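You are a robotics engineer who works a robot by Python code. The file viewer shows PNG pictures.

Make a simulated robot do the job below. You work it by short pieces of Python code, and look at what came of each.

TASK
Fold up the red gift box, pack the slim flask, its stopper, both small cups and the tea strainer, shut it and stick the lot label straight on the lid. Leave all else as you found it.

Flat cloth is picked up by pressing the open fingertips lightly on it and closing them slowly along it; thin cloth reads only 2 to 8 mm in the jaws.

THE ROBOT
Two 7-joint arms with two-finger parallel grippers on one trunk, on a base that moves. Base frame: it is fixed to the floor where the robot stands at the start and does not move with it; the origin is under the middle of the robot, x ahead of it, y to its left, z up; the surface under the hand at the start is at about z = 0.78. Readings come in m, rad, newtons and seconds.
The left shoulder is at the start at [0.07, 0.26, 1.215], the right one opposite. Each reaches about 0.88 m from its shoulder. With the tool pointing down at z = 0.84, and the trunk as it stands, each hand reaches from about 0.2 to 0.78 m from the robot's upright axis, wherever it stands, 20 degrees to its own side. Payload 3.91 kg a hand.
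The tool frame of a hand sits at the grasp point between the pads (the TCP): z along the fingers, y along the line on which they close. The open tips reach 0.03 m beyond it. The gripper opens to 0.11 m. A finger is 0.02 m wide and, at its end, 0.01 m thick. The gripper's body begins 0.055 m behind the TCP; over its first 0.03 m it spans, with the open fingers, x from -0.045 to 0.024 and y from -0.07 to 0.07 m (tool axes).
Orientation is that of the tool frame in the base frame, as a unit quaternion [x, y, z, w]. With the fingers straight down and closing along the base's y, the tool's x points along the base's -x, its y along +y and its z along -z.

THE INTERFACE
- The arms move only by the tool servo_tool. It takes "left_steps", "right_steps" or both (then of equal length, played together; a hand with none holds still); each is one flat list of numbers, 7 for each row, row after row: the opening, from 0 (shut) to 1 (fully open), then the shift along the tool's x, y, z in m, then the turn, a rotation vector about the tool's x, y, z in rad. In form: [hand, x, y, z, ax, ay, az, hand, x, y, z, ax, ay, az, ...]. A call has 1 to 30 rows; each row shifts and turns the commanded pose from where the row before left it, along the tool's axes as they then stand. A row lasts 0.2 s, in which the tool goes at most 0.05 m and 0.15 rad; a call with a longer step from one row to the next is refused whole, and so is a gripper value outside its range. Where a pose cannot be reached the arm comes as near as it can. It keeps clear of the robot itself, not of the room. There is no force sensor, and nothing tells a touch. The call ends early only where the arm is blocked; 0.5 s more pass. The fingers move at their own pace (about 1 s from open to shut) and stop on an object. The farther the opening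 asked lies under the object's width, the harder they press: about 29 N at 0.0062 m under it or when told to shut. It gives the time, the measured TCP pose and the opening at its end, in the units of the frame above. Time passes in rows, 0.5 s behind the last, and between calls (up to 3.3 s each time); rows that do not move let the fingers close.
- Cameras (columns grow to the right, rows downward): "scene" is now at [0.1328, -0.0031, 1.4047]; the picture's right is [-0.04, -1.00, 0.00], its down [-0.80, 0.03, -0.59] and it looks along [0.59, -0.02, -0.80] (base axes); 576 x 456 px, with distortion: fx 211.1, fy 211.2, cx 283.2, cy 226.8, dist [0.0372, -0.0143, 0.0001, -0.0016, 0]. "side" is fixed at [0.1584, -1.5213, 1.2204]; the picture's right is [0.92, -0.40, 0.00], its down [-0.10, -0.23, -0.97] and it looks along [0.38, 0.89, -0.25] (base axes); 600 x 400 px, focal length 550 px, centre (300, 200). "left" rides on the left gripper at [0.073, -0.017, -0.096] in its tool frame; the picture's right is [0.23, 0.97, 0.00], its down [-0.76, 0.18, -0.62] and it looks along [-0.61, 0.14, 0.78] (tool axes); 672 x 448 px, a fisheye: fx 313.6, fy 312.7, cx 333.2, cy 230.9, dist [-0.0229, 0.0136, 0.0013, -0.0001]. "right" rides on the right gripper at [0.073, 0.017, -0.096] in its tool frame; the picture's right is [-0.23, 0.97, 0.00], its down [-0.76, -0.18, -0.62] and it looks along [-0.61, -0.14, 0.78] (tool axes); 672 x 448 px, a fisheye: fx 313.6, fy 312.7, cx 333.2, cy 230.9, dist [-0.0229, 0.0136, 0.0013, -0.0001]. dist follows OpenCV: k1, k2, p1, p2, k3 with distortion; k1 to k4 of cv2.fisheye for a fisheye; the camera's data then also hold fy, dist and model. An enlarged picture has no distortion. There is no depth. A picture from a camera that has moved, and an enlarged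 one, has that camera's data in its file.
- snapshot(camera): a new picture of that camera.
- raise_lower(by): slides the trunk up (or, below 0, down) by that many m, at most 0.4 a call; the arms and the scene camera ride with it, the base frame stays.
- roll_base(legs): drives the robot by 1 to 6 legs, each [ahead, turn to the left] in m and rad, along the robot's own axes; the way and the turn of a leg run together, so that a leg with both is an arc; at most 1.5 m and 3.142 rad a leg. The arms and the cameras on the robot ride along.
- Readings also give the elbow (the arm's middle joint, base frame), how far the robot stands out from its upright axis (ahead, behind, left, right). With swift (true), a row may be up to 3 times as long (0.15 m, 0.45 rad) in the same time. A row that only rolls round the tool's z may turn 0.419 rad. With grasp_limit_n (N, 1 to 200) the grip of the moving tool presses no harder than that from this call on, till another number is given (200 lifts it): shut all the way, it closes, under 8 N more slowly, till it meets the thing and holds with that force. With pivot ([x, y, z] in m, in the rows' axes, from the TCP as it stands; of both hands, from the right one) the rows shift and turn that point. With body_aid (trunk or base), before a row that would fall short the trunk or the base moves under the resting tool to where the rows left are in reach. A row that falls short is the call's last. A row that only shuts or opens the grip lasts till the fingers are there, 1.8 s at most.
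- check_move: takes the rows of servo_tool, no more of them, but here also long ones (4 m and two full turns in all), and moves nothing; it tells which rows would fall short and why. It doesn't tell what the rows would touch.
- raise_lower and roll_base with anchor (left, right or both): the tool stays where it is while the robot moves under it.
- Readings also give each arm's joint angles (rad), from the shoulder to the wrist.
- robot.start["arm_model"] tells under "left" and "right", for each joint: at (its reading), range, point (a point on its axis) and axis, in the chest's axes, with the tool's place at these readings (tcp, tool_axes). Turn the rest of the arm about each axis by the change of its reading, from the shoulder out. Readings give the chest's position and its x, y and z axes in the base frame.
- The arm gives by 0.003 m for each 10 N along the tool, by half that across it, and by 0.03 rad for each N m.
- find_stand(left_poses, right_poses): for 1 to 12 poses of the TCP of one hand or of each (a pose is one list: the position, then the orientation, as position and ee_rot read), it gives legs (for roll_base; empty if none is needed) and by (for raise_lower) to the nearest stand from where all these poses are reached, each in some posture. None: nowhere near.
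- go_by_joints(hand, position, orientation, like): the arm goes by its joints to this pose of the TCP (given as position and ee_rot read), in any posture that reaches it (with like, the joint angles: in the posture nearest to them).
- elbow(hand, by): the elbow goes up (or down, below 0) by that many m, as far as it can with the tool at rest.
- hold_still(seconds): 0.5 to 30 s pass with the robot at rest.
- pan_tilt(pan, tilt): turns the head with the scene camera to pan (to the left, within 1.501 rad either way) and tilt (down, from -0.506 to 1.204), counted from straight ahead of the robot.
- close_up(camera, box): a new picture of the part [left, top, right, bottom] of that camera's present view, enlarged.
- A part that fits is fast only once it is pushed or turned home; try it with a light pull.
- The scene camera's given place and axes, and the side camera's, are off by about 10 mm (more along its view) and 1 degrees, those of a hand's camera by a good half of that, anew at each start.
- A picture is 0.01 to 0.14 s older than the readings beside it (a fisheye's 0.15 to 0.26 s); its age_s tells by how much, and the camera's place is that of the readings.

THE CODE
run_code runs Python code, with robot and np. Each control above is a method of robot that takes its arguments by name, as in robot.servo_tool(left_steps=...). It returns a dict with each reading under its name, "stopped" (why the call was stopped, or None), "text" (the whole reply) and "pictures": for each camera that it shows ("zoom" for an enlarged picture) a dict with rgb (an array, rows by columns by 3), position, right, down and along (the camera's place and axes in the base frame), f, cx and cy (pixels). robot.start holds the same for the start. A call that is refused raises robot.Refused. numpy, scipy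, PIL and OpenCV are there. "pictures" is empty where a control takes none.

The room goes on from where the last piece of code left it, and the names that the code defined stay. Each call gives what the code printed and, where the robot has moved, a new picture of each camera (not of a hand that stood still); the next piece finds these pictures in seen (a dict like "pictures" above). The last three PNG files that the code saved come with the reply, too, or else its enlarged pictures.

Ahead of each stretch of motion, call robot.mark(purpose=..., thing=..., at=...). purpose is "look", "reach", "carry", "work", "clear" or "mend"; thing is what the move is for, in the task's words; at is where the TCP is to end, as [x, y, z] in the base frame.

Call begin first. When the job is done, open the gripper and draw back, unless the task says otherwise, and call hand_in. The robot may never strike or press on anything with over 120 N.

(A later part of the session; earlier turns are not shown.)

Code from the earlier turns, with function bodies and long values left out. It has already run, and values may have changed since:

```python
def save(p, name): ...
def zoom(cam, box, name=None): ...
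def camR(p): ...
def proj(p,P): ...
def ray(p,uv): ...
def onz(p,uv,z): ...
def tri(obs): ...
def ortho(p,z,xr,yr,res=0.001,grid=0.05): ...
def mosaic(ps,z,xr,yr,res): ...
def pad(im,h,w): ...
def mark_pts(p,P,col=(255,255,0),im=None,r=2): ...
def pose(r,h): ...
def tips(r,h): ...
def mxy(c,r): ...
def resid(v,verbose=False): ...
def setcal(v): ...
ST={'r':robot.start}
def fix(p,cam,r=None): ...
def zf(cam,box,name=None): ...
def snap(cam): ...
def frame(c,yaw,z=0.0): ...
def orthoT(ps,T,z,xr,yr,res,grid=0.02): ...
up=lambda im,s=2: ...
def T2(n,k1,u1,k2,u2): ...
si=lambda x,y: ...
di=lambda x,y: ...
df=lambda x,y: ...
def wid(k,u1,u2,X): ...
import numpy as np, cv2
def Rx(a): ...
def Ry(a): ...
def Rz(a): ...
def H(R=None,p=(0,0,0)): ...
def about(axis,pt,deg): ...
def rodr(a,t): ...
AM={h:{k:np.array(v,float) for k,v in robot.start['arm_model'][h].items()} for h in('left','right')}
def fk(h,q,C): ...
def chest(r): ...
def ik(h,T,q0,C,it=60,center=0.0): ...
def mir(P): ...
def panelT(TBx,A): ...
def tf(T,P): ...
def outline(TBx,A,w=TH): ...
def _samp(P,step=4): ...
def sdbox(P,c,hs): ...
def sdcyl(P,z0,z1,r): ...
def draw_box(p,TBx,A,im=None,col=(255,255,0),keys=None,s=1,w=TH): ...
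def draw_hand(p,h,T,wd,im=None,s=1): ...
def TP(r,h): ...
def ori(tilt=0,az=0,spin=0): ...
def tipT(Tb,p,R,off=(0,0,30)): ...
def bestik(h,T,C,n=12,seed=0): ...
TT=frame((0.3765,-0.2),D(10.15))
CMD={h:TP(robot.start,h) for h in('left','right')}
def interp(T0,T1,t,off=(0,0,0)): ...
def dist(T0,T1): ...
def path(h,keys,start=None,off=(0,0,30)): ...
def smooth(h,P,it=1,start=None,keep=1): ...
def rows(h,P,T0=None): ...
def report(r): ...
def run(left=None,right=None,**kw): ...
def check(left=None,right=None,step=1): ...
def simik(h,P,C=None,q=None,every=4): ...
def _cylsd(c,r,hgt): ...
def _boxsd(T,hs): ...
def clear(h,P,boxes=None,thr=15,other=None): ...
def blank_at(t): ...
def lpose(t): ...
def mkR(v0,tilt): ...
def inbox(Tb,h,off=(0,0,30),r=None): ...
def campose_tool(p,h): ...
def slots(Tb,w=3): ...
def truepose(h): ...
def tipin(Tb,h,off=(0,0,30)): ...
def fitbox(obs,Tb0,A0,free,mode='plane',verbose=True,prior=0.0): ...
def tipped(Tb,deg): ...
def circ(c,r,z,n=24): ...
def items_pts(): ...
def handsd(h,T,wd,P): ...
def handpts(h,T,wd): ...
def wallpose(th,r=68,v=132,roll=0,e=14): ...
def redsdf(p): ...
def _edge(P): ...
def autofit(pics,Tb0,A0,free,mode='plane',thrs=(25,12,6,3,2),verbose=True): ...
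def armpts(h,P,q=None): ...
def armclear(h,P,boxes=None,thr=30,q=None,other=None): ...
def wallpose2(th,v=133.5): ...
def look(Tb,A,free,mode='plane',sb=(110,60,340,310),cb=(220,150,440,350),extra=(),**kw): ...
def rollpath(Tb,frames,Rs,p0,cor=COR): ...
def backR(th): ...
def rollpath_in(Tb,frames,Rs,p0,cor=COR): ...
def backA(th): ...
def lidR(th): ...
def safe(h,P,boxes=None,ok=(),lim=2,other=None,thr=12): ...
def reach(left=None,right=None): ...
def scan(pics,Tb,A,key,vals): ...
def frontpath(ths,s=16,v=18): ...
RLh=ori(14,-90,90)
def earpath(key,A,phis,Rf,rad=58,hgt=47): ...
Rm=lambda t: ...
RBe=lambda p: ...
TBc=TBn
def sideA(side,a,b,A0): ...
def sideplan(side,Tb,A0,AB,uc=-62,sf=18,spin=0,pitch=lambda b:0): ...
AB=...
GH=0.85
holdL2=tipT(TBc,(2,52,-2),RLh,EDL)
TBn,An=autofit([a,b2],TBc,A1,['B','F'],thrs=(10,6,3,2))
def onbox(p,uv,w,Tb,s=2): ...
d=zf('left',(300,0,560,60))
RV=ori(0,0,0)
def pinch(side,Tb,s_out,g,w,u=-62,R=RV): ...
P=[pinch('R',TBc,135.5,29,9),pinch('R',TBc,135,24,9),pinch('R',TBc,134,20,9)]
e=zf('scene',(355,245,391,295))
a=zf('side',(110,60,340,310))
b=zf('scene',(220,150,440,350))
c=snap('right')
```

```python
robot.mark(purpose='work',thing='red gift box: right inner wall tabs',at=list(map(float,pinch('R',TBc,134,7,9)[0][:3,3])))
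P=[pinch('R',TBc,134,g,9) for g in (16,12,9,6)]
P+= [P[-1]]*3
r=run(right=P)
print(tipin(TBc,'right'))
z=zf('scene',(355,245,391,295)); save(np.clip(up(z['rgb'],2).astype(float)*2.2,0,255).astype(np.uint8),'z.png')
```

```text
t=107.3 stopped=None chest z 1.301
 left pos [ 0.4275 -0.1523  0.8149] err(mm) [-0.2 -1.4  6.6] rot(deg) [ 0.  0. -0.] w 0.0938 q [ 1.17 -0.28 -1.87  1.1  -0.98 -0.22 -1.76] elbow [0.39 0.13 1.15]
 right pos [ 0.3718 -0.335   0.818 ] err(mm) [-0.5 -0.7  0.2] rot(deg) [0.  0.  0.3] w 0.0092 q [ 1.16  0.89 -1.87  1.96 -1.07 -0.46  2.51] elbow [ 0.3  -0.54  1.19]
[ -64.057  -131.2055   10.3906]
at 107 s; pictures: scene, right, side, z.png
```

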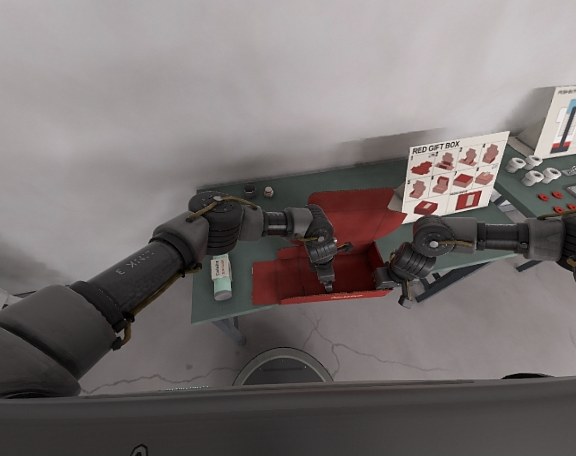

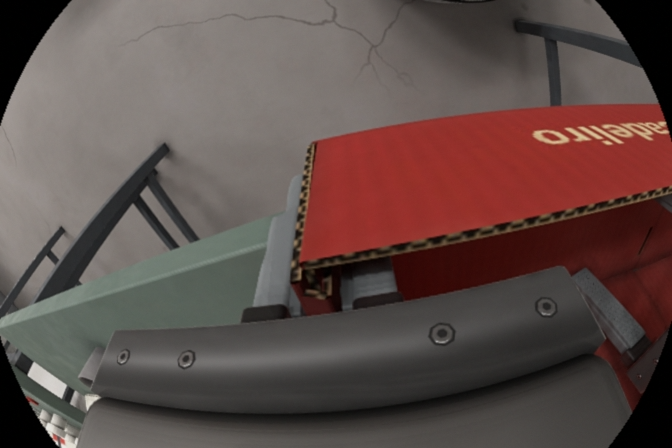

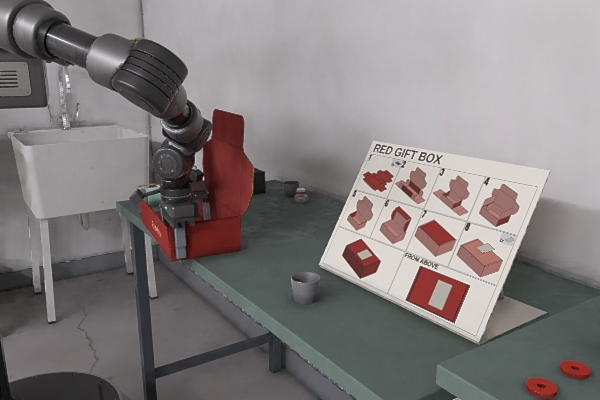

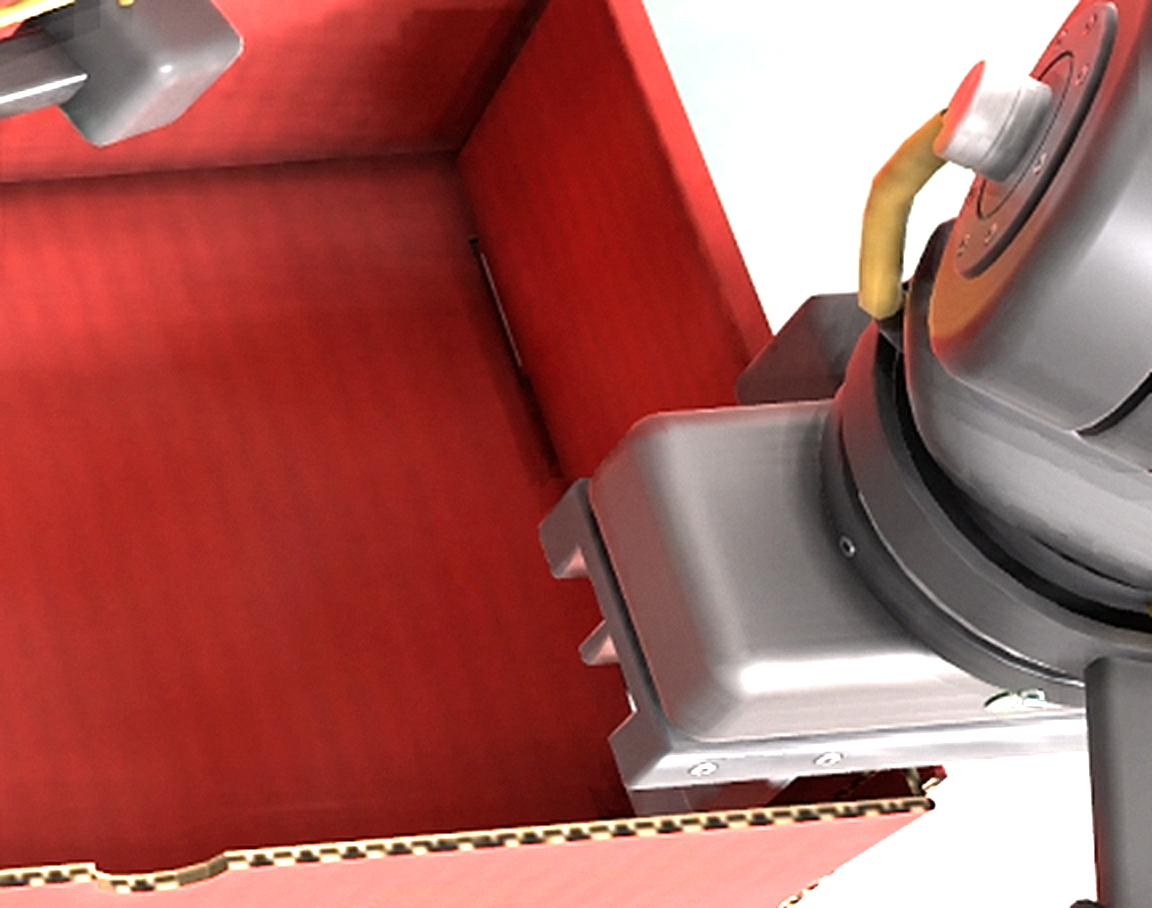

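```python
z0=zf('scene',(362,252,378,272)); 
robot.mark(purpose='clear',thing='red gift box: right wall',at=list(map(float,pinch('R',TBc,141,30,30)[0][:3,3])))
P=[pinch('R',TBc,137,18,9),pinch('R',TBc,141,30,14),pinch('R',TBc,141,30,30)]
r=run(right=P)
print(tipin(TBc,'right'))
z=zf('scene',(362,252,378,272))
save(np.clip(np.hstack([up(z0['rgb'],1),up(z['rgb'],1)]).astype(float)*2.2,0,255).astype(np.uint8),'z.png')
```

```text
t=108.3 stopped=None chest z 1.304
 left pos [ 0.4275 -0.1523  0.8148] err(mm) [-0.2 -1.4  6.5] rot(deg) [ 0.1  0.1 -0.1] w 0.0938 q [ 1.16 -0.28 -1.87  1.09 -0.98 -0.22 -1.76] elbow [0.39 0.13 1.15]
 right pos [ 0.3716 -0.3305  0.8394] err(mm) [-0.5 -1.2  0.6] rot(deg) [ 0.  -0.3  0.1] w 0.0300 q [ 1.22  0.89 -1.88  2.01 -1.11 -0.44  2.57] elbow [ 0.31 -0.53  1.2 ]
[ -61.7141 -126.2587   29.8716]
at 108 s; pictures: scene, right, side, z.png
```

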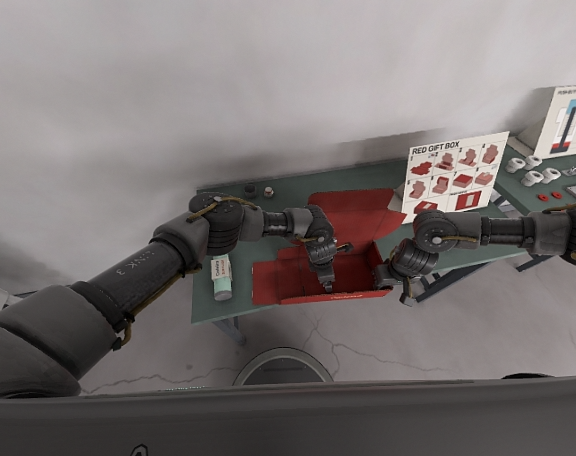

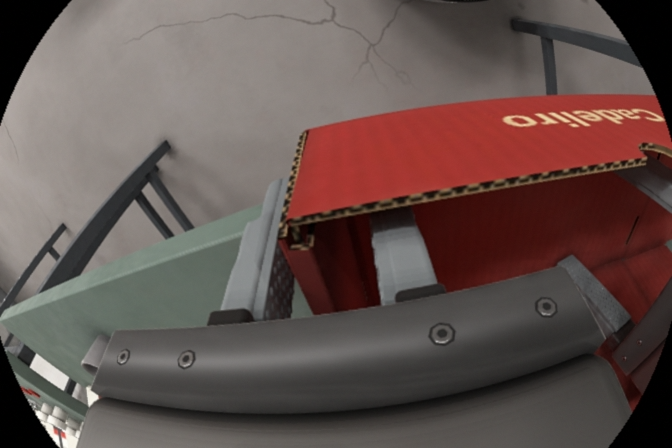

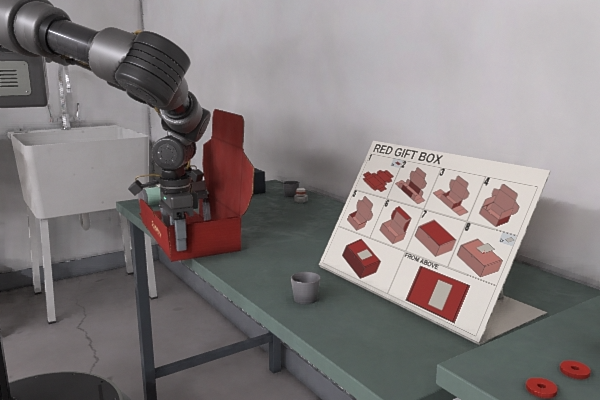

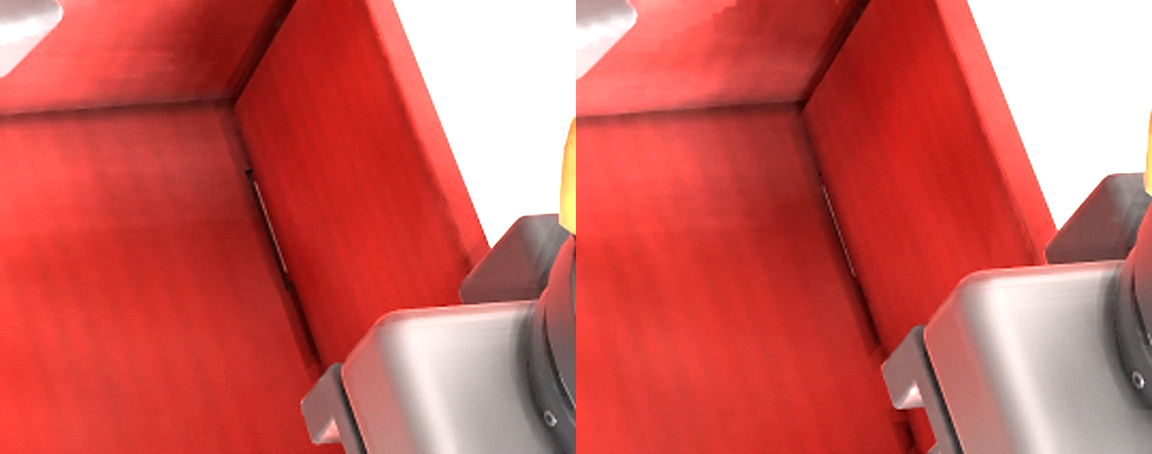

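```python
TB_now,An,a,b=look(TBc,dict(An,SR=90,MR=89,IR=89),['B','F','lid'],thrs=(6,3,2))
print(ST['r']['text'])
def tbl(x,y,yaw): return TT@H(Rz(yaw),(x/1e3,y/1e3,0))@H(None,(0,0,TBc[2,3]-TT[2,3]))
print(tbl(50.6,-9.4,-7.4)-TBc)
print(np.linalg.inv(TT)@TB_now)
```

```text
n 664 rms 0.89 table frame [ 50.8  -9.4 778.8] ypr [-7.37  0.    0.  ] {'B': 85.3, 'lid': 0.2, 'F': 86.2, 'FR': 90.0, 'BR': 90.0, 'SR': 90.0, 'MR': 89.0, 'IR': 89.0}
time_s: 108.3
left_position: [0.4275, -0.1523, 0.8148]
left_ee_rot: [0.718, -0.686, 0.087, 0.084]
left_width: 0.0938
left_joint angles: [1.164, -0.279, -1.873, 1.094, -0.981, -0.223, -1.765]
left_elbow: [0.3916, 0.1295, 1.1526]
right_position: [0.3716, -0.3305, 0.8394]
right_ee_rot: [-0.025, 1.0, 0.0, 0.003]
right_width: 0.03
right_joint angles: [1.216, 0.89, -1.88, 2.009, -1.114, -0.445, 2.573]
right_elbow: [0.3097, -0.5334, 1.203]
right joints allow a turn about the tool's z of: [0.349, -5.585]
trunk travel left (down, up): [-0.815, 0.125]
robot x, y, heading: [-0.0002, 0.001, -0.0]
stands out: [0.497, 0.284, 0.331, 0.609]
chest position: [-0.0014, 0.0, 1.3037]
chest axes: [[1.0, 0.0001, 0.0012], [-0.0001, 1.0, -0.0006], [-0.0012, 0.0006, 1.0]]
head pan, tilt: [-0.038, 0.934]
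[[-0.     -0.0004  0.     -0.0001]
 [ 0.0004 -0.      0.      0.0001]
 [ 0.      0.      0.      0.    ]
 [ 0.      0.      0.      0.    ]]
[[ 0.9917  0.1283  0.      0.0508]
 [-0.1283  0.9917  0.     -0.0094]
 [ 0.      0.      1.      0.7788]
 [ 0.      0.      0.      1.    ]]
at 108 s; pictures: a.png, b.png
```

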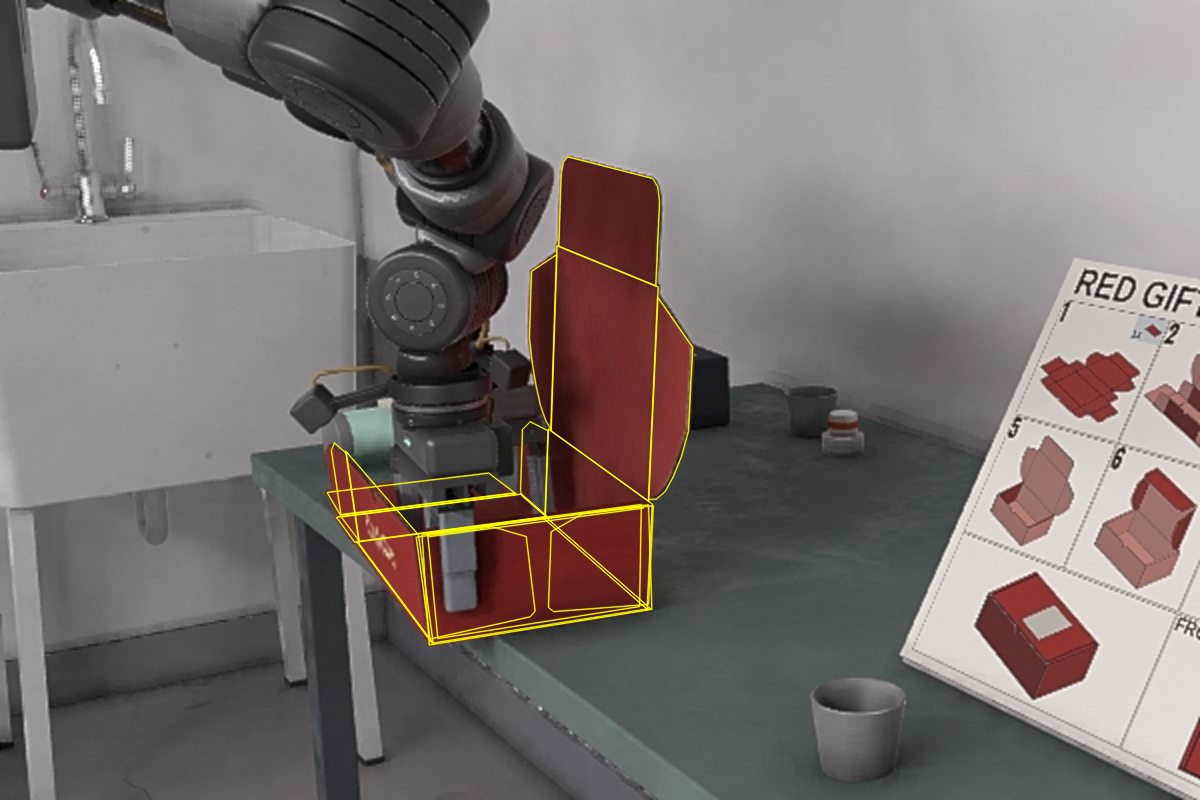

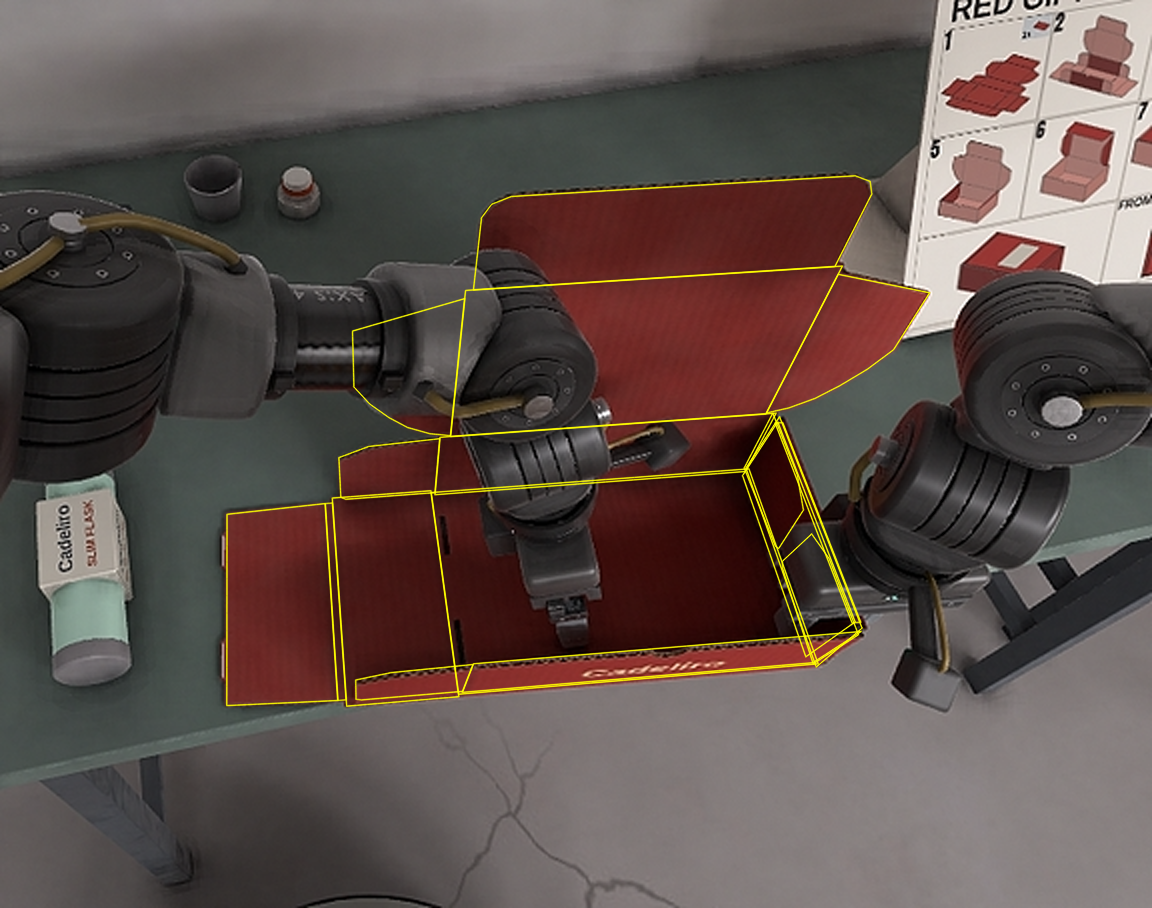

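```python
TB_old=TB_now
def evalL(TBn,flip,pitch0=0):
    global TBc
    keep=TBc; TBc=TBn
    try:
        A=dict(An,FL=0,BL=0)
        ph=np.linspace(-6,114,16); Pf=earpath('FL',A,ph,lambda p:Rz(-52-0.15*p)@ori(46,0,flip),rad=60,hgt=50)
        bx=[(TBn,dict(A,FL=max(p,0))) for p in ph]; print('FRONT'); clear('left',Pf,bx,12)
        q0=bestik('left',Pf[0][0],chest(ST['r']))[1]; armclear('left',Pf,bx,q=q0)
        A=dict(An,FL=82,BL=0); ph=np.linspace(-12,104,16); Pb=earpath('BL',A,ph,lambda p:Rz(-90+13*(p+12)/116)@ori(47+3*(p+12)/116,0,flip),rad=60,hgt=50)
        bx=[(TBn,dict(A,BL=max(p,0))) for p in ph]; print('BACK'); clear('left',Pb,bx,12)
        q0=bestik('left',Pb[0][0],chest(ST['r']))[1]; armclear('left',Pb,bx,q=q0)
        A=dict(An,FL=82,BL=74); ab=AB[:31]; Ps=sideplan('L',TBn,A,ab,spin=flip,pitch=lambda b:pitch0)
        bx=[(TBn,sideA('L',a,b,A)) for a,b in ab]; print('SIDE'); clear('left',Ps,bx,12)
        q0=bestik('left',Ps[0][0],chest(ST['r']))[1]; armclear('left',Ps,bx,q=q0)
    finally: TBc=keep
TBn=tbl(52,-20,4); print(TBn[:3,3])
for flip in (0,180):
    print('=====',flip); evalL(TBn,flip)
```

```text
[ 0.4312 -0.2105  0.7788]
===== 0
contact [[-138. -138. -138. -139. -139. -139.]
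 [ 189.  189.  189.  170.  170.  170.]]
FRONT
left gaps: {'f+/FL': (-0.2, 1), 'f-/FL': (0.4, 15)}
left arm gaps {} max ik err 0.0333 q end [ 1.49 -0.39 -2.56  1.96 -0.32 -1.1   2.59] q range [ 0.99 -0.39 -2.56  1.96 -0.74 -1.61  2.53] [ 1.49 -0.04 -2.22  2.1  -0.32 -1.1   2.99]
contact [[123. 138. 138. 138. 138. 139.]
 [195. 181. 181. 181. 181. 162.]]
BACK
left gaps: {'f-/BL': (-1.1, 2), 'cam/flask': (11.6, 1), 'f+/BL': (0.2, 15), 'body/DL': (5.6, 15)}
left arm gaps {} max ik err 0.0000 q end [ 0.75  0.38 -1.53  1.79 -0.27 -0.63  0.99] q range [ 0.75  0.38 -1.65  1.64 -0.42 -0.63  0.99] [ 0.98  0.52 -1.53  1.82 -0.27 -0.19  1.02]
contact [281. 281. 281. 281. 281. 281. 281. 281. 281. 281. 281. 281. 281. 281. 281. 273. 273. 273. 273. 273. 273. 273. 273. 273. 273.]
SIDE
left gaps: {'f+/IL': (8.4, 28), 'f-/IL': (-0.8, 6), 'f+/FL': (5.7, 30), 'f+/SL': (2.7, 30), 'f+/ML': (2.7, 30), 'f-/F': (10.2, 30)}
left arm gaps {'T': (22.1, 25)} max ik err 0.0675 q end [ 0.89 -0.31 -1.42  1.02 -1.46 -0.69  2.99] q range [ 0.49 -0.34 -1.66  0.99 -1.46 -0.89  2.21] [ 0.92  0.75 -0.9   2.28 -0.15 -0.45  2.99]
===== 180
contact [[-138. -138. -138. -139. -139. -139.]
 [ 189.  189.  189.  170.  170.  170.]]
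FRONT
left gaps: {'f-/FL': (-0.2, 1), 'f+/FL': (0.4, 15)}
left arm gaps {} max ik err 0.0333 q end [ 1.49 -0.39 -2.56  1.96 -0.32 -1.1  -0.55] q range [ 0.87 -0.39 -2.56  1.96 -1.11 -1.63 -0.55] [ 1.49  0.   -2.05  2.08 -0.32 -1.1   0.13]
contact [[123. 138. 138. 138. 138. 139.]
 [195. 181. 181. 181. 181. 162.]]
BACK
left gaps: {'f+/BL': (-1.1, 2), 'f-/BL': (0.2, 15), 'body/DL': (5.6, 15)}
left arm gaps {} max ik err 0.0000 q end [ 0.83  0.38 -1.65  1.79 -0.21 -0.62 -2.08] q range [ 0.83  0.38 -1.73  1.64 -0.36 -0.62 -2.09] [ 1.03  0.51 -1.65  1.83 -0.21 -0.18 -2.08]
contact [281. 281. 281. 281. 281. 281. 281. 281. 281. 281. 281. 281. 281. 281. 281. 273. 273. 273. 273. 273. 273. 273. 273. 273. 273.]
SIDE
left gaps: {'cam/flask': (-9.9, 0), 'f+/IL': (-0.8, 6), 'f-/IL': (8.4, 28), 'f-/FL': (5.7, 30), 'f-/SL': (2.7, 30), 'f-/ML': (2.7, 30), 'f+/F': (10.2, 30)}
left arm gaps {} max ik err 0.0000 q end [ 1.25 -0.34 -1.94  1.42 -1.27 -0.25  0.46] q range [ 0.47 -0.35 -1.94  1.42 -1.29 -0.81 -0.97] [ 1.28  0.75 -1.48  2.28 -0.23 -0.24  0.52]
at 108 s; pictures: none, as the robot has not moved
```

```python
print(AM['left']['range'])
def Ch(head=0,ahead=0,dz=0):
    return H(Rz(head),(0,0,dz))@H(None,(ahead,0,0))@chest(ST['r'])
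def qpath(h,P,C,q0=None,show=True):
    q=bestik(h,P[0][0],C)[1] if q0 is None else np.array(q0); Q=[];E=[];EL=[]
    for T,g in P:
        q,e,pts=ik(h,T,q,C,center=0.02); Q.append(q);E.append(e);EL.append(pts[3])
    Q=np.array(Q); lo,hi=AM[h]['range'].T
    if show: print('   err %.4f'%max(E),'margin',np.round(np.minimum(Q-lo,hi-Q).min(0),2),'q0',np.round(Q[0],2),'q1',np.round(Q[-1],2))
    return Q
def plansL(TBn,azf=-80,tf_=40,pitch=lambda b:0):
    global TBc
    keep=TBc; TBc=TBn
    try:
        A=dict(An,FL=0,BL=0); ph=np.linspace(-6,114,16); Pf=earpath('FL',A,ph,lambda p:Rz(azf)@ori(tf_,0,180),rad=60,hgt=50); bf=[(TBn,dict(A,FL=max(p,0))) for p in ph]
        A=dict(An,FL=82,BL=0); ph=np.linspace(-12,104,16); Pb=earpath('BL',A,ph,lambda p:Rz(-90+13*(p+12)/116)@ori(47+3*(p+12)/116,0,180),rad=60,hgt=50); bb=[(TBn,dict(A,BL=max(p,0))) for p in ph]
        A=dict(An,FL=82,BL=74); ab=AB[:31]; Ps=sideplan('L',TBn,A,ab,spin=180,pitch=pitch); bs=[(TBn,sideA('L',a,b,A)) for a,b in ab]
    finally: TBc=keep
    return (Pf,bf),(Pb,bb),(Ps,bs)
TBn=tbl(52,-20,4)
PL=plansL(TBn,pitch=lambda b:np.interp(b,[0,90],[15,0]))
for P,bx in PL: clear('left',P,bx,14)
for hd in (0,-10,-20):
    print('heading',hd)
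    for P,bx in PL: qpath('left',P,Ch(hd))
    qpath('left',[pinch('L',TBn,134,g,9,R=ori(0,0,180)) for g in(34,6)],Ch(hd))
```

```text
[[-1.1519  2.9671]
 [-0.4014  2.5656]
 [-2.5656  2.5656]
 [ 0.0349  2.5133]
 [-1.4661  1.4661]
 [-2.0071  2.0071]
 [-3.002   3.002 ]]
contact [[-137. -137. -137. -137. -138. -138.]
 [ 183.  183.  183.  183.  164.  164.]]
contact [[123. 138. 138. 138. 138. 139.]
 [195. 181. 181. 181. 181. 162.]]
contact [282. 282. 282. 282. 282. 282. 282. 282. 282. 282. 282. 282. 282. 282. 282. 273. 273. 273. 273. 273. 273. 273. 273. 273. 273.]
left gaps: {'f-/FL': (-0.3, 1), 'f+/FL': (0.2, 11)}
left gaps: {'f+/BL': (-1.1, 2), 'f-/BL': (0.2, 15), 'body/DL': (5.6, 15)}
left gaps: {'f+/IL': (-2.1, 0), 'f-/IL': (7.6, 0), 'f-/FL': (5.7, 30), 'f-/SL': (2.7, 30), 'f-/ML': (2.7, 30), 'f+/F': (11.8, 30), 'f-/F': (13.5, 30)}
heading 0
   err 0.0000 margin [1.89 0.66 0.77 0.38 0.92 0.97 0.98] q0 [ 0.74  0.38 -1.8   2.13 -0.26 -1.04 -2.03] q1 [ 0.8   0.26 -1.63  1.93 -0.55 -0.89 -1.84]
   err 0.0000 margin [1.94 0.78 0.84 0.69 1.1  1.39 0.91] q0 [ 1.03  0.49 -1.73  1.64 -0.36 -0.18 -2.09] q1 [ 0.83  0.38 -1.65  1.79 -0.21 -0.62 -2.08]
   err 0.0000 margin [1.63 0.04 0.55 0.22 0.21 1.16 1.74] q0 [ 0.66  0.68 -2.02  1.99  0.36 -0.59 -1.26] q1 [ 1.27 -0.35 -1.96  1.42 -1.25 -0.24  0.46]
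   err 0.0000 margin [1.87 0.09 0.74 1.16 0.1  1.59 2.67] q0 [ 1.09 -0.32 -1.81  1.29 -1.36 -0.42  0.29] q1 [ 1.09 -0.28 -1.82  1.36 -1.36 -0.42  0.33]
heading -10
   err 0.0000 margin [1.99 0.79 0.43 0.3  1.1  0.88 0.75] q0 [ 0.84  0.43 -2.14  2.21  0.37 -1.13 -2.25] q1 [ 0.89  0.39 -1.81  2.05 -0.33 -0.98 -1.75]
   err 0.0000 margin [1.91 0.95 0.82 0.56 1.21 1.3  0.88] q0 [ 0.98  0.7  -1.74  1.8  -0.25 -0.27 -2.08] q1 [ 0.76  0.55 -1.63  1.92 -0.07 -0.7  -2.13]
   err 0.0000 margin [1.55 0.2  0.56 0.12 0.26 1.04 1.61] q0 [ 0.49  0.79 -1.96  2.05  0.57 -0.59 -1.39] q1 [ 1.32 -0.2  -2.    1.61 -1.2  -0.26  0.66]
   err 0.0000 margin [1.69 0.19 0.51 0.93 0.31 1.7  2.38] q0 [ 1.27 -0.21 -2.05  1.53 -1.14 -0.27  0.61] q1 [ 1.27 -0.18 -2.05  1.58 -1.15 -0.3   0.62]
heading -20
   err 0.0000 margin [1.76 0.91 0.44 0.23 0.38 0.88 0.07] q0 [ 0.6   0.51 -2.13  2.28  1.09 -1.12 -2.93] q1 [ 0.87  0.54 -1.9   2.15 -0.04 -1.09 -1.88]
   err 0.0000 margin [1.81 1.12 0.8  0.45 1.33 1.24 0.79] q0 [ 0.91  0.91 -1.77  1.93 -0.1  -0.33 -2.1 ] q1 [ 0.66  0.72 -1.62  2.03  0.13 -0.76 -2.21]
   err 0.0000 margin [1.34 0.32 0.2  0.03 0.36 0.94 1.51] q0 [ 0.4   0.84 -2.05  2.08  0.89 -0.57 -1.49] q1 [ 1.38 -0.06 -2.09  1.79 -1.11 -0.29  0.86]
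   err 0.0000 margin [1.68 0.35 0.5  0.77 0.33 1.64 2.21] q0 [ 1.29 -0.05 -2.07  1.7  -1.13 -0.34  0.77] q1 [ 1.28 -0.02 -2.07  1.75 -1.14 -0.37  0.79]
at 108 s; pictures: none, as the robot has not moved
```

```python
for yy in (-10,0):
    TBn=tbl(52,yy,4); print('== y',yy,TBn[:3,3])
    PL=plansL(TBn,pitch=lambda b:np.interp(b,[0,90],[15,0]))
    for P,bx in PL: clear('left',P,bx,30)
    for P,bx in PL: qpath('left',P,Ch(0))
    qpath('left',[pinch('L',TBn,134,g,9,R=ori(0,0,180)) for g in(34,6)],Ch(0))
TBn=tbl(52,-8,4)
Tg=pinch('R',TB_old,135.5,9,30)[0]; Tg2=TBn@np.linalg.inv(TB_old)@Tg
print(Tg[:3,3],Tg2[:3,3]); qpath('right',[(Tg,0),(Tg2,0)],Ch(0),q0=ST['r']['right_joint angles'])
for R,nm in((ori(0,0,90),'v90'),(ori(14,90,90),'t14 90'),(ori(14,90,270),'t14 270')):
    T=tipT(TBn,(2,-45,-2),R); print(nm); qpath('right',[(T,0)],Ch(0),q0=ST['r']['right_joint angles'])
    for P,bx in PL: clear('left',P,None,25,other=[(T,0.85)])
    clear('right',[(T,0.85)],(TBn,An),15)
```

```text
== y -10 [ 0.4294 -0.2007  0.7788]
contact [[-137. -137. -137. -137. -138. -138.]
 [ 183.  183.  183.  183.  164.  164.]]
contact [[123. 138. 138. 138. 138. 139.]
 [195. 181. 181. 181. 181. 162.]]
contact [282. 282. 282. 282. 282. 282. 282. 282. 282. 282. 282. 282. 282. 282. 282. 273. 273. 273. 273. 273. 273. 273. 273. 273. 273.]
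left gaps: {'f+/FL': (0.2, 11), 'f-/FL': (-0.3, 1), 'f+/F': (24.5, 15)}
left gaps: {'f+/BL': (-1.1, 2), 'f-/BL': (0.2, 15), 'cam/DL': (14.3, 6), 'body/DL': (5.6, 15), 'f-/B': (29.8, 15)}
left gaps: {'f+/table': (15.5, 0), 'f-/table': (14.2, 0), 'body/table': (14.7, 0), 'cam/flask': (14.8, 0), 'f+/IL': (-2.1, 0), 'f-/IL': (7.6, 0), 'f-/ML': (2.7, 30), 'f-/SL': (2.7, 30), 'f-/FL': (5.7, 30), 'f-/F': (13.5, 30), 'f+/F': (11.8, 30), 'f+/ML': (23.5, 30), 'f+/FL': (26.4, 30), 'f+/SL': (29.4, 30)}
   err 0.0000 margin [1.86 0.69 0.79 0.36 0.92 0.97 0.93] q0 [ 0.71  0.42 -1.77  2.15 -0.25 -1.04 -2.07] q1 [ 0.79  0.29 -1.62  1.95 -0.55 -0.9  -1.86]
   err 0.0000 margin [1.94 0.81 0.83 0.67 1.11 1.39 0.9 ] q0 [ 1.03  0.51 -1.73  1.66 -0.36 -0.17 -2.1 ] q1 [ 0.82  0.41 -1.65  1.81 -0.21 -0.61 -2.09]
   err 0.0000 margin [1.62 0.06 0.55 0.2  0.22 1.17 1.73] q0 [ 0.65  0.7  -2.02  2.    0.36 -0.57 -1.27] q1 [ 1.28 -0.32 -1.97  1.47 -1.24 -0.24  0.48]
   err 0.0000 margin [1.82 0.1  0.67 1.1  0.16 1.63 2.62] q0 [ 1.14 -0.31 -1.89  1.35 -1.31 -0.36  0.35] q1 [ 1.14 -0.27 -1.89  1.42 -1.31 -0.37  0.38]
== y 0 [ 0.4277 -0.1908  0.7788]
contact [[-137. -137. -137. -137. -138. -138.]
 [ 183.  183.  183.  183.  164.  164.]]
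contact [[123. 138. 138. 138. 138. 139.]
 [195. 181. 181. 181. 181. 162.]]
contact [282. 282. 282. 282. 282. 282. 282. 282. 282. 282. 282. 282. 282. 282. 282. 273. 273. 273. 273. 273. 273. 273. 273. 273. 273.]
left gaps: {'f+/FL': (0.2, 11), 'f-/FL': (-0.3, 1), 'f+/F': (24.5, 15)}
left gaps: {'f+/BL': (-1.1, 2), 'f-/BL': (0.2, 15), 'cam/DL': (14.3, 6), 'body/DL': (5.6, 15), 'f-/B': (29.8, 15)}
left gaps: {'f+/table': (15.5, 0), 'f-/table': (14.2, 0), 'body/table': (14.7, 0), 'cam/flask': (14.7, 0), 'f+/IL': (-2.1, 0), 'f-/IL': (7.6, 0), 'f-/ML': (2.6, 30), 'f-/SL': (2.6, 30), 'f-/FL': (5.7, 30), 'f-/F': (13.5, 30), 'f+/F': (11.8, 30), 'f+/ML': (23.5, 30), 'f+/FL': (26.4, 30), 'f+/SL': (29.4, 30)}
   err 0.0000 margin [1.83 0.72 0.82 0.34 0.92 0.97 0.89] q0 [ 0.68  0.45 -1.75  2.17 -0.24 -1.03 -2.11] q1 [ 0.78  0.32 -1.61  1.97 -0.55 -0.9  -1.87]
   err 0.0000 margin [1.94 0.83 0.83 0.65 1.11 1.4  0.89] q0 [ 1.02  0.54 -1.73  1.67 -0.36 -0.16 -2.11] q1 [ 0.82  0.43 -1.64  1.83 -0.2  -0.61 -2.1 ]
   err 0.0000 margin [1.61 0.09 0.55 0.19 0.22 1.18 1.72] q0 [ 0.65  0.73 -2.02  2.01  0.37 -0.55 -1.28] q1 [ 1.29 -0.3  -1.98  1.51 -1.23 -0.25  0.5 ]
   err 0.0000 margin [1.82 0.12 0.66 1.05 0.16 1.63 2.6 ] q0 [ 1.14 -0.28 -1.89  1.4  -1.3  -0.37  0.37] q1 [ 1.15 -0.25 -1.9   1.46 -1.3  -0.38  0.4 ]
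[ 0.3726 -0.3341  0.8388] [ 0.401  -0.3409  0.8388]
   err 0.0000 margin [1.73 1.28 0.7  0.51 0.35 1.57 0.45] q0 [ 1.21  0.9  -1.87  2.   -1.12 -0.44  2.56] q1 [ 1.23  0.88 -1.86  1.91 -1.11 -0.38  2.29]
v90
   err 0.0000 margin [1.68 0.95 0.55 0.8  0.46 1.69 2.12] q0 [ 1.29  0.55 -2.02  1.72 -1.01 -0.32  0.88] q1 [ 1.29  0.55 -2.02  1.72 -1.01 -0.32  0.88]
left gaps: {}
left gaps: {}
left gaps: {'f+/table': (15.5, 0), 'f-/table': (14.2, 0), 'body/table': (14.7, 0), 'cam/flask': (14.7, 0)}
right gaps: {'f+/table': (-2.7, 0), 'f-/table': (-2.7, 0), 'f+/floor': (-5.5, 0), 'f-/floor': (-5.5, 0)}
t14 90
   err 0.0000 margin [1.72 1.09 0.59 0.84 0.64 1.9  2.34] q0 [ 1.25  0.69 -1.97  1.67 -0.83 -0.11  0.67] q1 [ 1.25  0.69 -1.97  1.67 -0.83 -0.11  0.67]
left gaps: {}
left gaps: {}
left gaps: {'f+/table': (15.5, 0), 'f-/table': (14.2, 0), 'body/table': (14.7, 0), 'cam/flask': (14.7, 0)}
right gaps: {'f+/table': (-5.1, 0), 'f-/table': (-5.1, 0), 'f+/floor': (-6.0, 0), 'f-/floor': (-5.5, 0)}
t14 270
   err 0.0665 margin [1.6  0.88 2.12 1.21 0.01 1.34 0.01] q0 [ 0.45  0.48 -0.45  1.3  -1.46 -0.67  2.99] q1 [ 0.45  0.48 -0.45  1.3  -1.46 -0.67  2.99]
left gaps: {}
left gaps: {}
left gaps: {'f+/table': (15.5, 0), 'f-/table': (14.2, 0), 'body/table': (14.7, 0), 'cam/flask': (14.7, 0)}
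right gaps: {'f+/table': (-5.1, 0), 'f-/table': (-5.1, 0), 'f+/floor': (-5.5, 0), 'f-/floor': (-6.0, 0), 'body/MR': (12.6, 0), 'body/IR': (12.6, 0)}
at 108 s; pictures: none, as the robot has not moved
```

```python
TBn=tbl(52,-5,4); An=dict(An,FL=0,BL=0)
PL=plansL(TBn,pitch=lambda b:np.interp(b,[0,90],[15,0])); Pf=PL[0][0]
def shift(T,Tb,d): 
    T=T.copy(); T[:3,3]+=Tb[:3,:3]@np.array(d,float)/1e3; return T
Tg,gg=pinch('R',TB_old,135,5,30); rel=np.linalg.inv(TB_old)@Tg
ts=(1-np.cos(np.linspace(0,np.pi,8)[1:]))/2
Bs=[interp(TB_old,TBn,t) for t in ts]
PR=[pinch('R',TB_old,137,18,30),pinch('R',TB_old,135,8,30),(Tg,gg),(Tg,gg)]+[(B@rel,gg) for B in Bs]
bx=[(TB_old,An)]*4+[(B,An) for B in Bs]
PLf=path('left',[(tipT(TB_old,(-2,48,25),RLh),0.7,-1),(tipT(TB_old,(-12,55,105),ori(18,-88,92)),0.3,-2),(tipT(TBn,(-60,120,125),ori(28,-84,96)),0.05,-3),(shift(Pf[0][0],TBn,(-20,0,62)),0,-3),(shift(Pf[0][0],TBn,(-20,0,15)),0,-2)])
PLf=smooth('left',PLf)
print(len(PR),len(PLf))
safe('left',PLf,bx,ok=('floor','table'),other=PR,thr=25); safe('right',PR,bx,ok=('SR','IR','MR','FR'),thr=15)
armclear('left',PLf,bx); reach(PLf,PR)
```

```text
contact [[-137. -137. -137. -137. -138. -138.]
 [ 183.  183.  183.  183.  164.  164.]]
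contact [[123. 138. 138. 138. 138. 139.]
 [195. 181. 181. 181. 181. 162.]]
contact [282. 282. 282. 282. 282. 282. 282. 282. 282. 282. 282. 282. 282. 282. 282. 273. 273. 273. 273. 273. 273. 273. 273. 273. 273.]
11 11
left gaps: {'f+/floor': (22.9, 0), 'f-/floor': (22.9, 0), 'f-/FL': (24.0, 10)}
right gaps: {'f+/F': (9.7, 10), 'f-/F': (10.7, 1), 'f+/FR': (-1.5, 10), 'f-/FR': (3.5, 9), 'f+/SR': (1.5, 10), 'f-/SR': (0.5, 10), 'f+/MR': (-4.5, 2), 'f-/MR': (0.5, 10), 'f+/IR': (-6.2, 2), 'f-/IR': (6.5, 10)}
left arm gaps {} max ik err 0.0000 q end [ 0.55  0.43 -1.6   2.22 -0.36 -1.13 -2.13] q range [ 0.55 -0.23 -1.83  1.22 -1.14 -1.17 -2.13] [ 1.27  0.43 -1.6   2.32 -0.36 -0.26 -0.93]
11 rows: every row is in reach
at 108 s; pictures: scene, side
```

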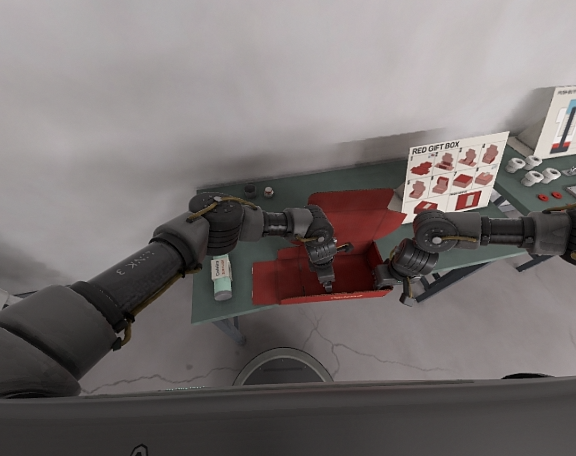

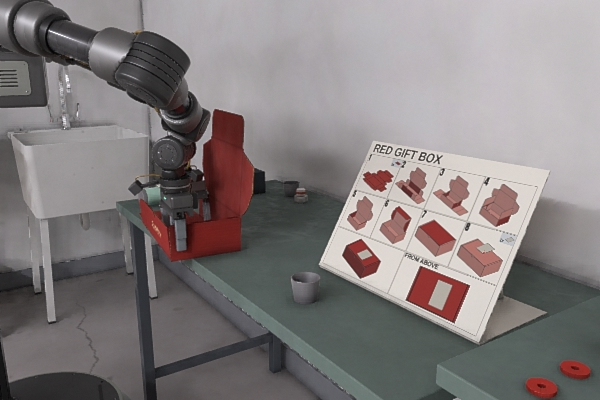

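```python
Tg,gg=pinch('R',TB_old,133.3,5,30); rel=np.linalg.inv(TB_old)@Tg
PR=[pinch('R',TB_old,137,16,30),pinch('R',TB_old,134.5,8,30),(Tg,gg),(Tg,gg)]+[(B@rel,gg) for B in Bs]
robot.mark(purpose='work',thing='red gift box: turn it so the left wing overhangs the table edge',at=list(map(float,PR[-1][0][:3,3])))
r=run(PLf,PR)
TBc,An,a,b=look(TBn,An,['B','F'],thrs=(12,6,3,2))
```

```text
t=111.8 stopped=None chest z 1.302
 left pos [ 0.2561 -0.0286  0.8658] err(mm) [ 0.4 -3.2 -1.2] rot(deg) [ 0.1  0.1 -0. ] w 0.0000 q [ 0.56  0.42 -1.62  2.22 -0.34 -1.13 -2.14] elbow [0.26 0.39 1.  ]
 right pos [ 0.4019 -0.3398  0.8378] err(mm) [ 1.5 -2.1 -1. ] rot(deg) [-0.   0.3 -0.3] w 0.0090 q [ 1.24  0.88 -1.87  1.91 -1.11 -0.37  2.31] elbow [ 0.32 -0.53  1.21]
n 555 rms 1.03 table frame [ 51.9  -6.5 778.8] ypr [3.73 0.   0.  ] {'B': 84.9, 'lid': 0.2, 'F': 88.1, 'FR': 90.0, 'BR': 90.0, 'SR': 90.0, 'MR': 89.0, 'IR': 89.0, 'FL': 0.0, 'BL': 0.0}
at 112 s; pictures: scene, right, left, side, a.png, b.png
```

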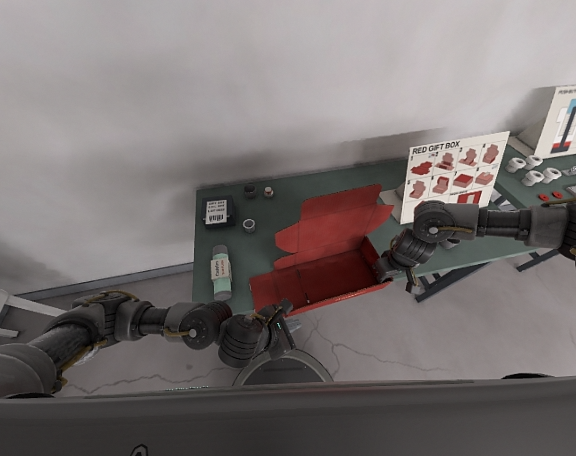

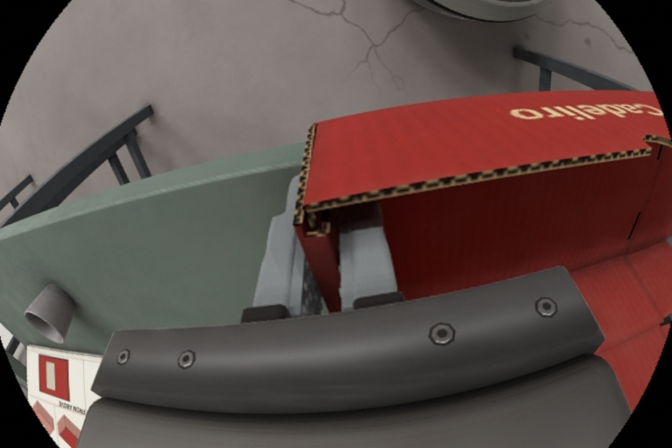

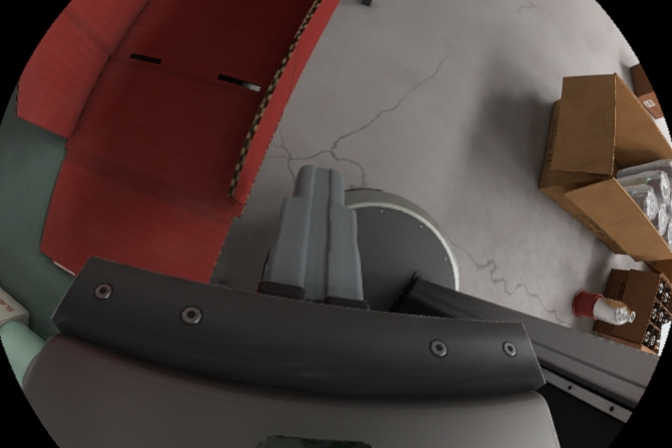

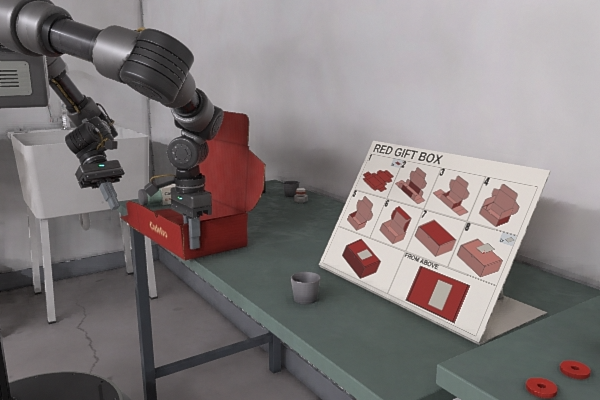

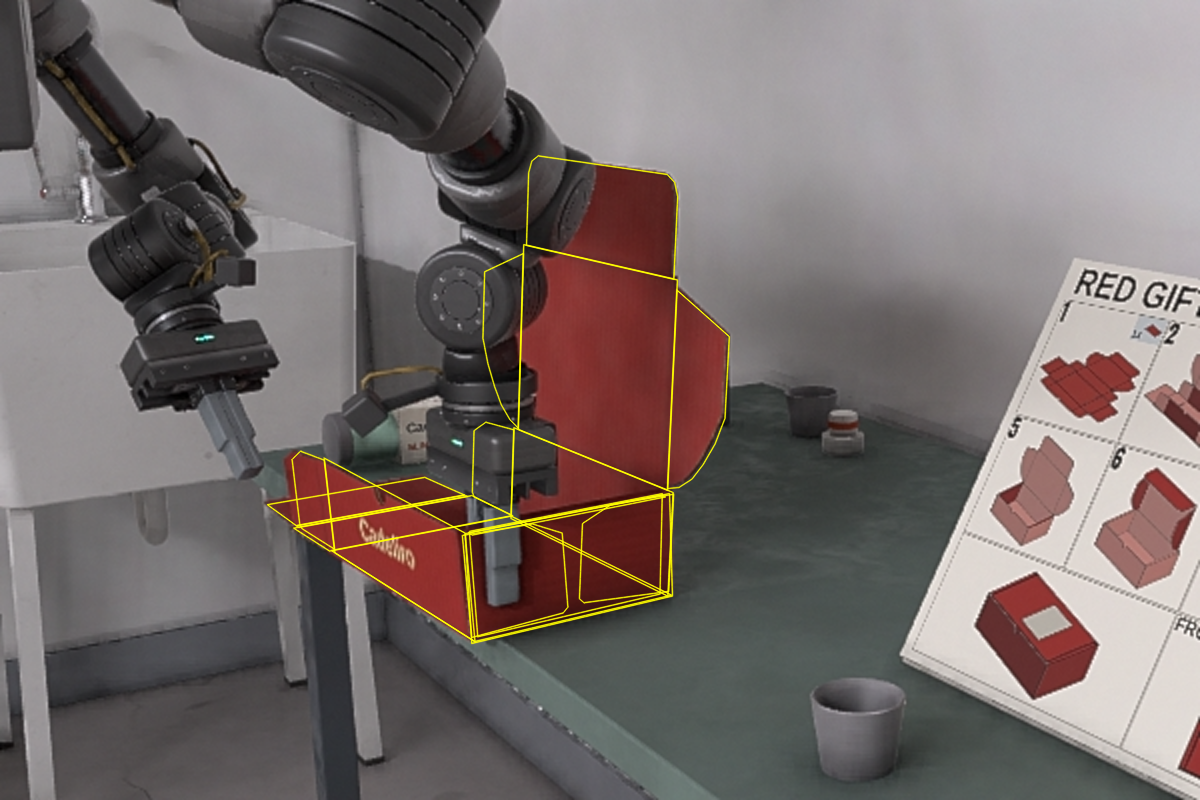

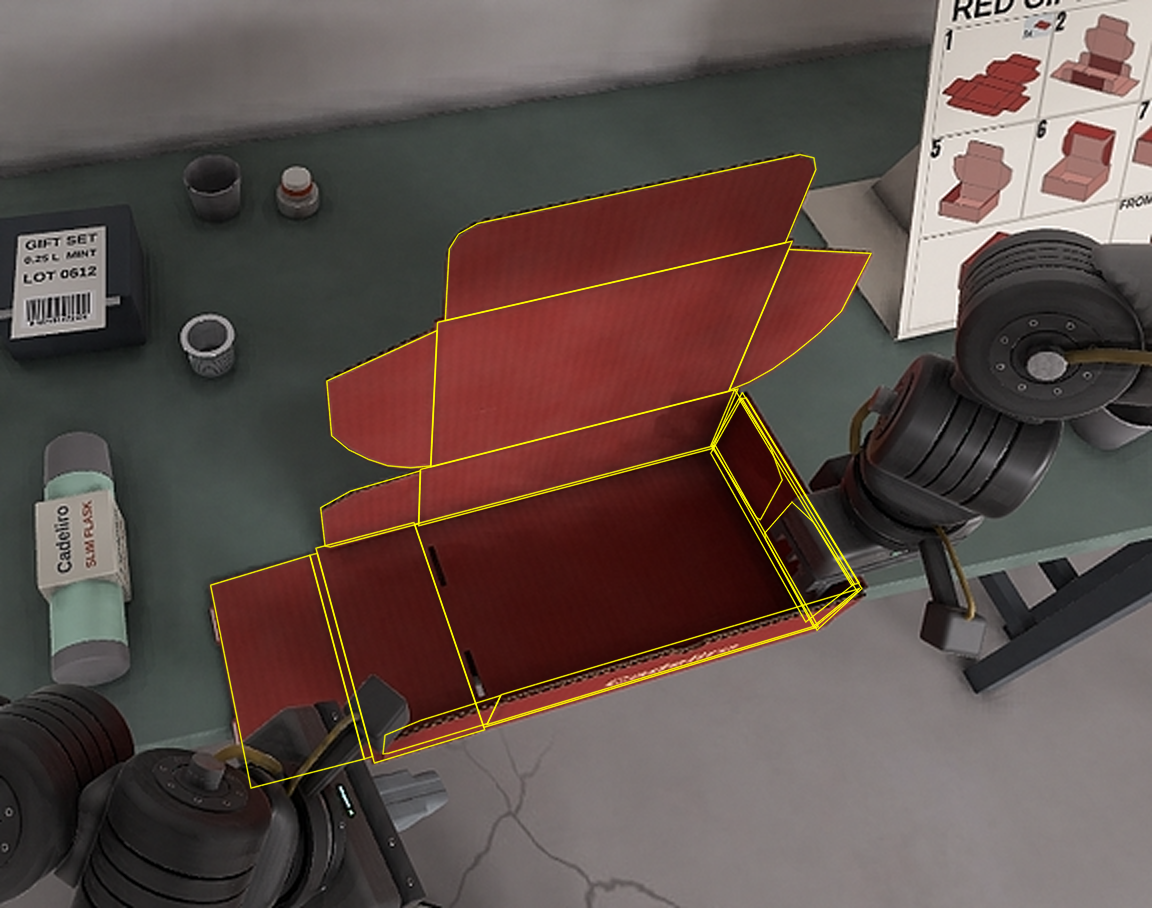

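```python
An['F']=86.3
PL=plansL(TBc,pitch=lambda b:np.interp(b,[0,90],[15,0])); (Pf,bf),(Pb,bb),(Ps,bs)=PL
RRh=ori(6,90,90); holdR=tipT(TBc,(2,-35,-1.5),RRh,(10,0,30)); 
print('lowest',min(tf(np.linalg.inv(TBc)@holdR,[[.01,0,.03],[-.01,0,.03]])[:,2])*1e3)
holdR=tipT(TBc,(2,-35,-1.5),RRh,(-10,0,30)) if tf(np.linalg.inv(TBc)@holdR,[[-.01,0,.03]])[0,2]<-0.0016 else holdR
for P,bx in PL: 
    clear('left',P,None,25,other=[(holdR,0.85)]); armclear('left',P,bx,q=bestik('left',P[0][0],chest(ST['r']))[1],other=armpts('right',[(holdR,0.85)]*3))
PR=path('right',[(pinch('R',TBc,142,26,45)[0],26/110,-1),(tipT(TBc,(-58,-128,105),ori(0,0,10)),0.3,-2),(tipT(TBc,(-20,-70,112),ori(4,90,60)),0.7,-6),(shift(holdR,TBc,(0,-4,70)),0.85,-4),(shift(holdR,TBc,(0,0,14)),0.85,-2),(holdR,0.85,-2)])
PR=smooth('right',PR,keep=3)
safe('right',PR,(TBc,An),ok=('SR','IR','MR','FR','floor','table'),thr=15); safe('right',PR[2:-2],(TBc,An),thr=15); armclear('right',PR,(TBc,An)); reach(None,PR)
```

```text
contact [[-137. -137. -137. -137. -138. -138.]
 [ 183.  183.  183.  183.  164.  164.]]
contact [[123. 138. 138. 138. 138. 139.]
 [195. 181. 181. 181. 181. 162.]]
contact [282. 282. 282. 282. 282. 282. 282. 282. 282. 282. 282. 282. 282. 282. 282. 273. 273. 273. 273. 273. 273. 273. 273. 273. 273.]
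lowest -1.5000000000000082
left gaps: {}
left arm gaps {} max ik err 0.0000 q end [ 0.79  0.3  -1.61  1.96 -0.55 -0.9  -1.86] q range [ 0.7   0.3  -1.76  1.96 -0.55 -1.04 -2.09] [ 0.79  0.44 -1.61  2.16 -0.25 -0.89 -1.86]
left gaps: {}
left arm gaps {} max ik err 0.0000 q end [ 0.82  0.41 -1.64  1.82 -0.21 -0.61 -2.1 ] q range [ 0.82  0.41 -1.73  1.66 -0.36 -0.61 -2.11] [ 1.03  0.55 -1.64  1.85 -0.21 -0.17 -2.1 ]
left gaps: {'f+/table': (14.2, 0), 'f-/table': (12.9, 0), 'body/table': (13.1, 0), 'cam/flask': (14.3, 0)}
left arm gaps {} max ik err 0.0000 q end [ 1.29 -0.32 -1.98  1.49 -1.24 -0.24  0.5 ] q range [ 0.65 -0.33 -2.02  1.49 -1.25 -0.84 -1.28] [ 1.36  0.75 -1.83  2.32  0.36 -0.23  0.58]
right gaps: {'f+/F': (11.0, 0), 'f+/FR': (12.2, 0), 'f-/FR': (10.3, 0), 'f-/SR': (7.3, 0), 'f+/MR': (9.2, 0), 'f-/MR': (7.3, 0), 'f+/IR': (8.1, 0), 'f-/IR': (13.3, 0), 'f+/table': (-2.2, 17), 'f-/table': (-2.2, 17), 'f+/floor': (-4.4, 17), 'f-/floor': (-4.4, 17)}
right gaps: {'f+/table': (11.8, 13), 'f-/table': (11.8, 13), 'f+/floor': (9.1, 13), 'f-/floor': (9.1, 13)}
right arm gaps {} max ik err 0.0000 q end [ 1.23  0.6  -1.9   1.73 -1.   -0.29  0.82] q range [ 1.23  0.6  -1.92  1.73 -1.26 -0.36  0.82] [ 1.46  0.91 -1.84  2.08 -1.   -0.21  2.33]
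18 rows: every row is in reach
at 112 s; pictures: scene, side
```

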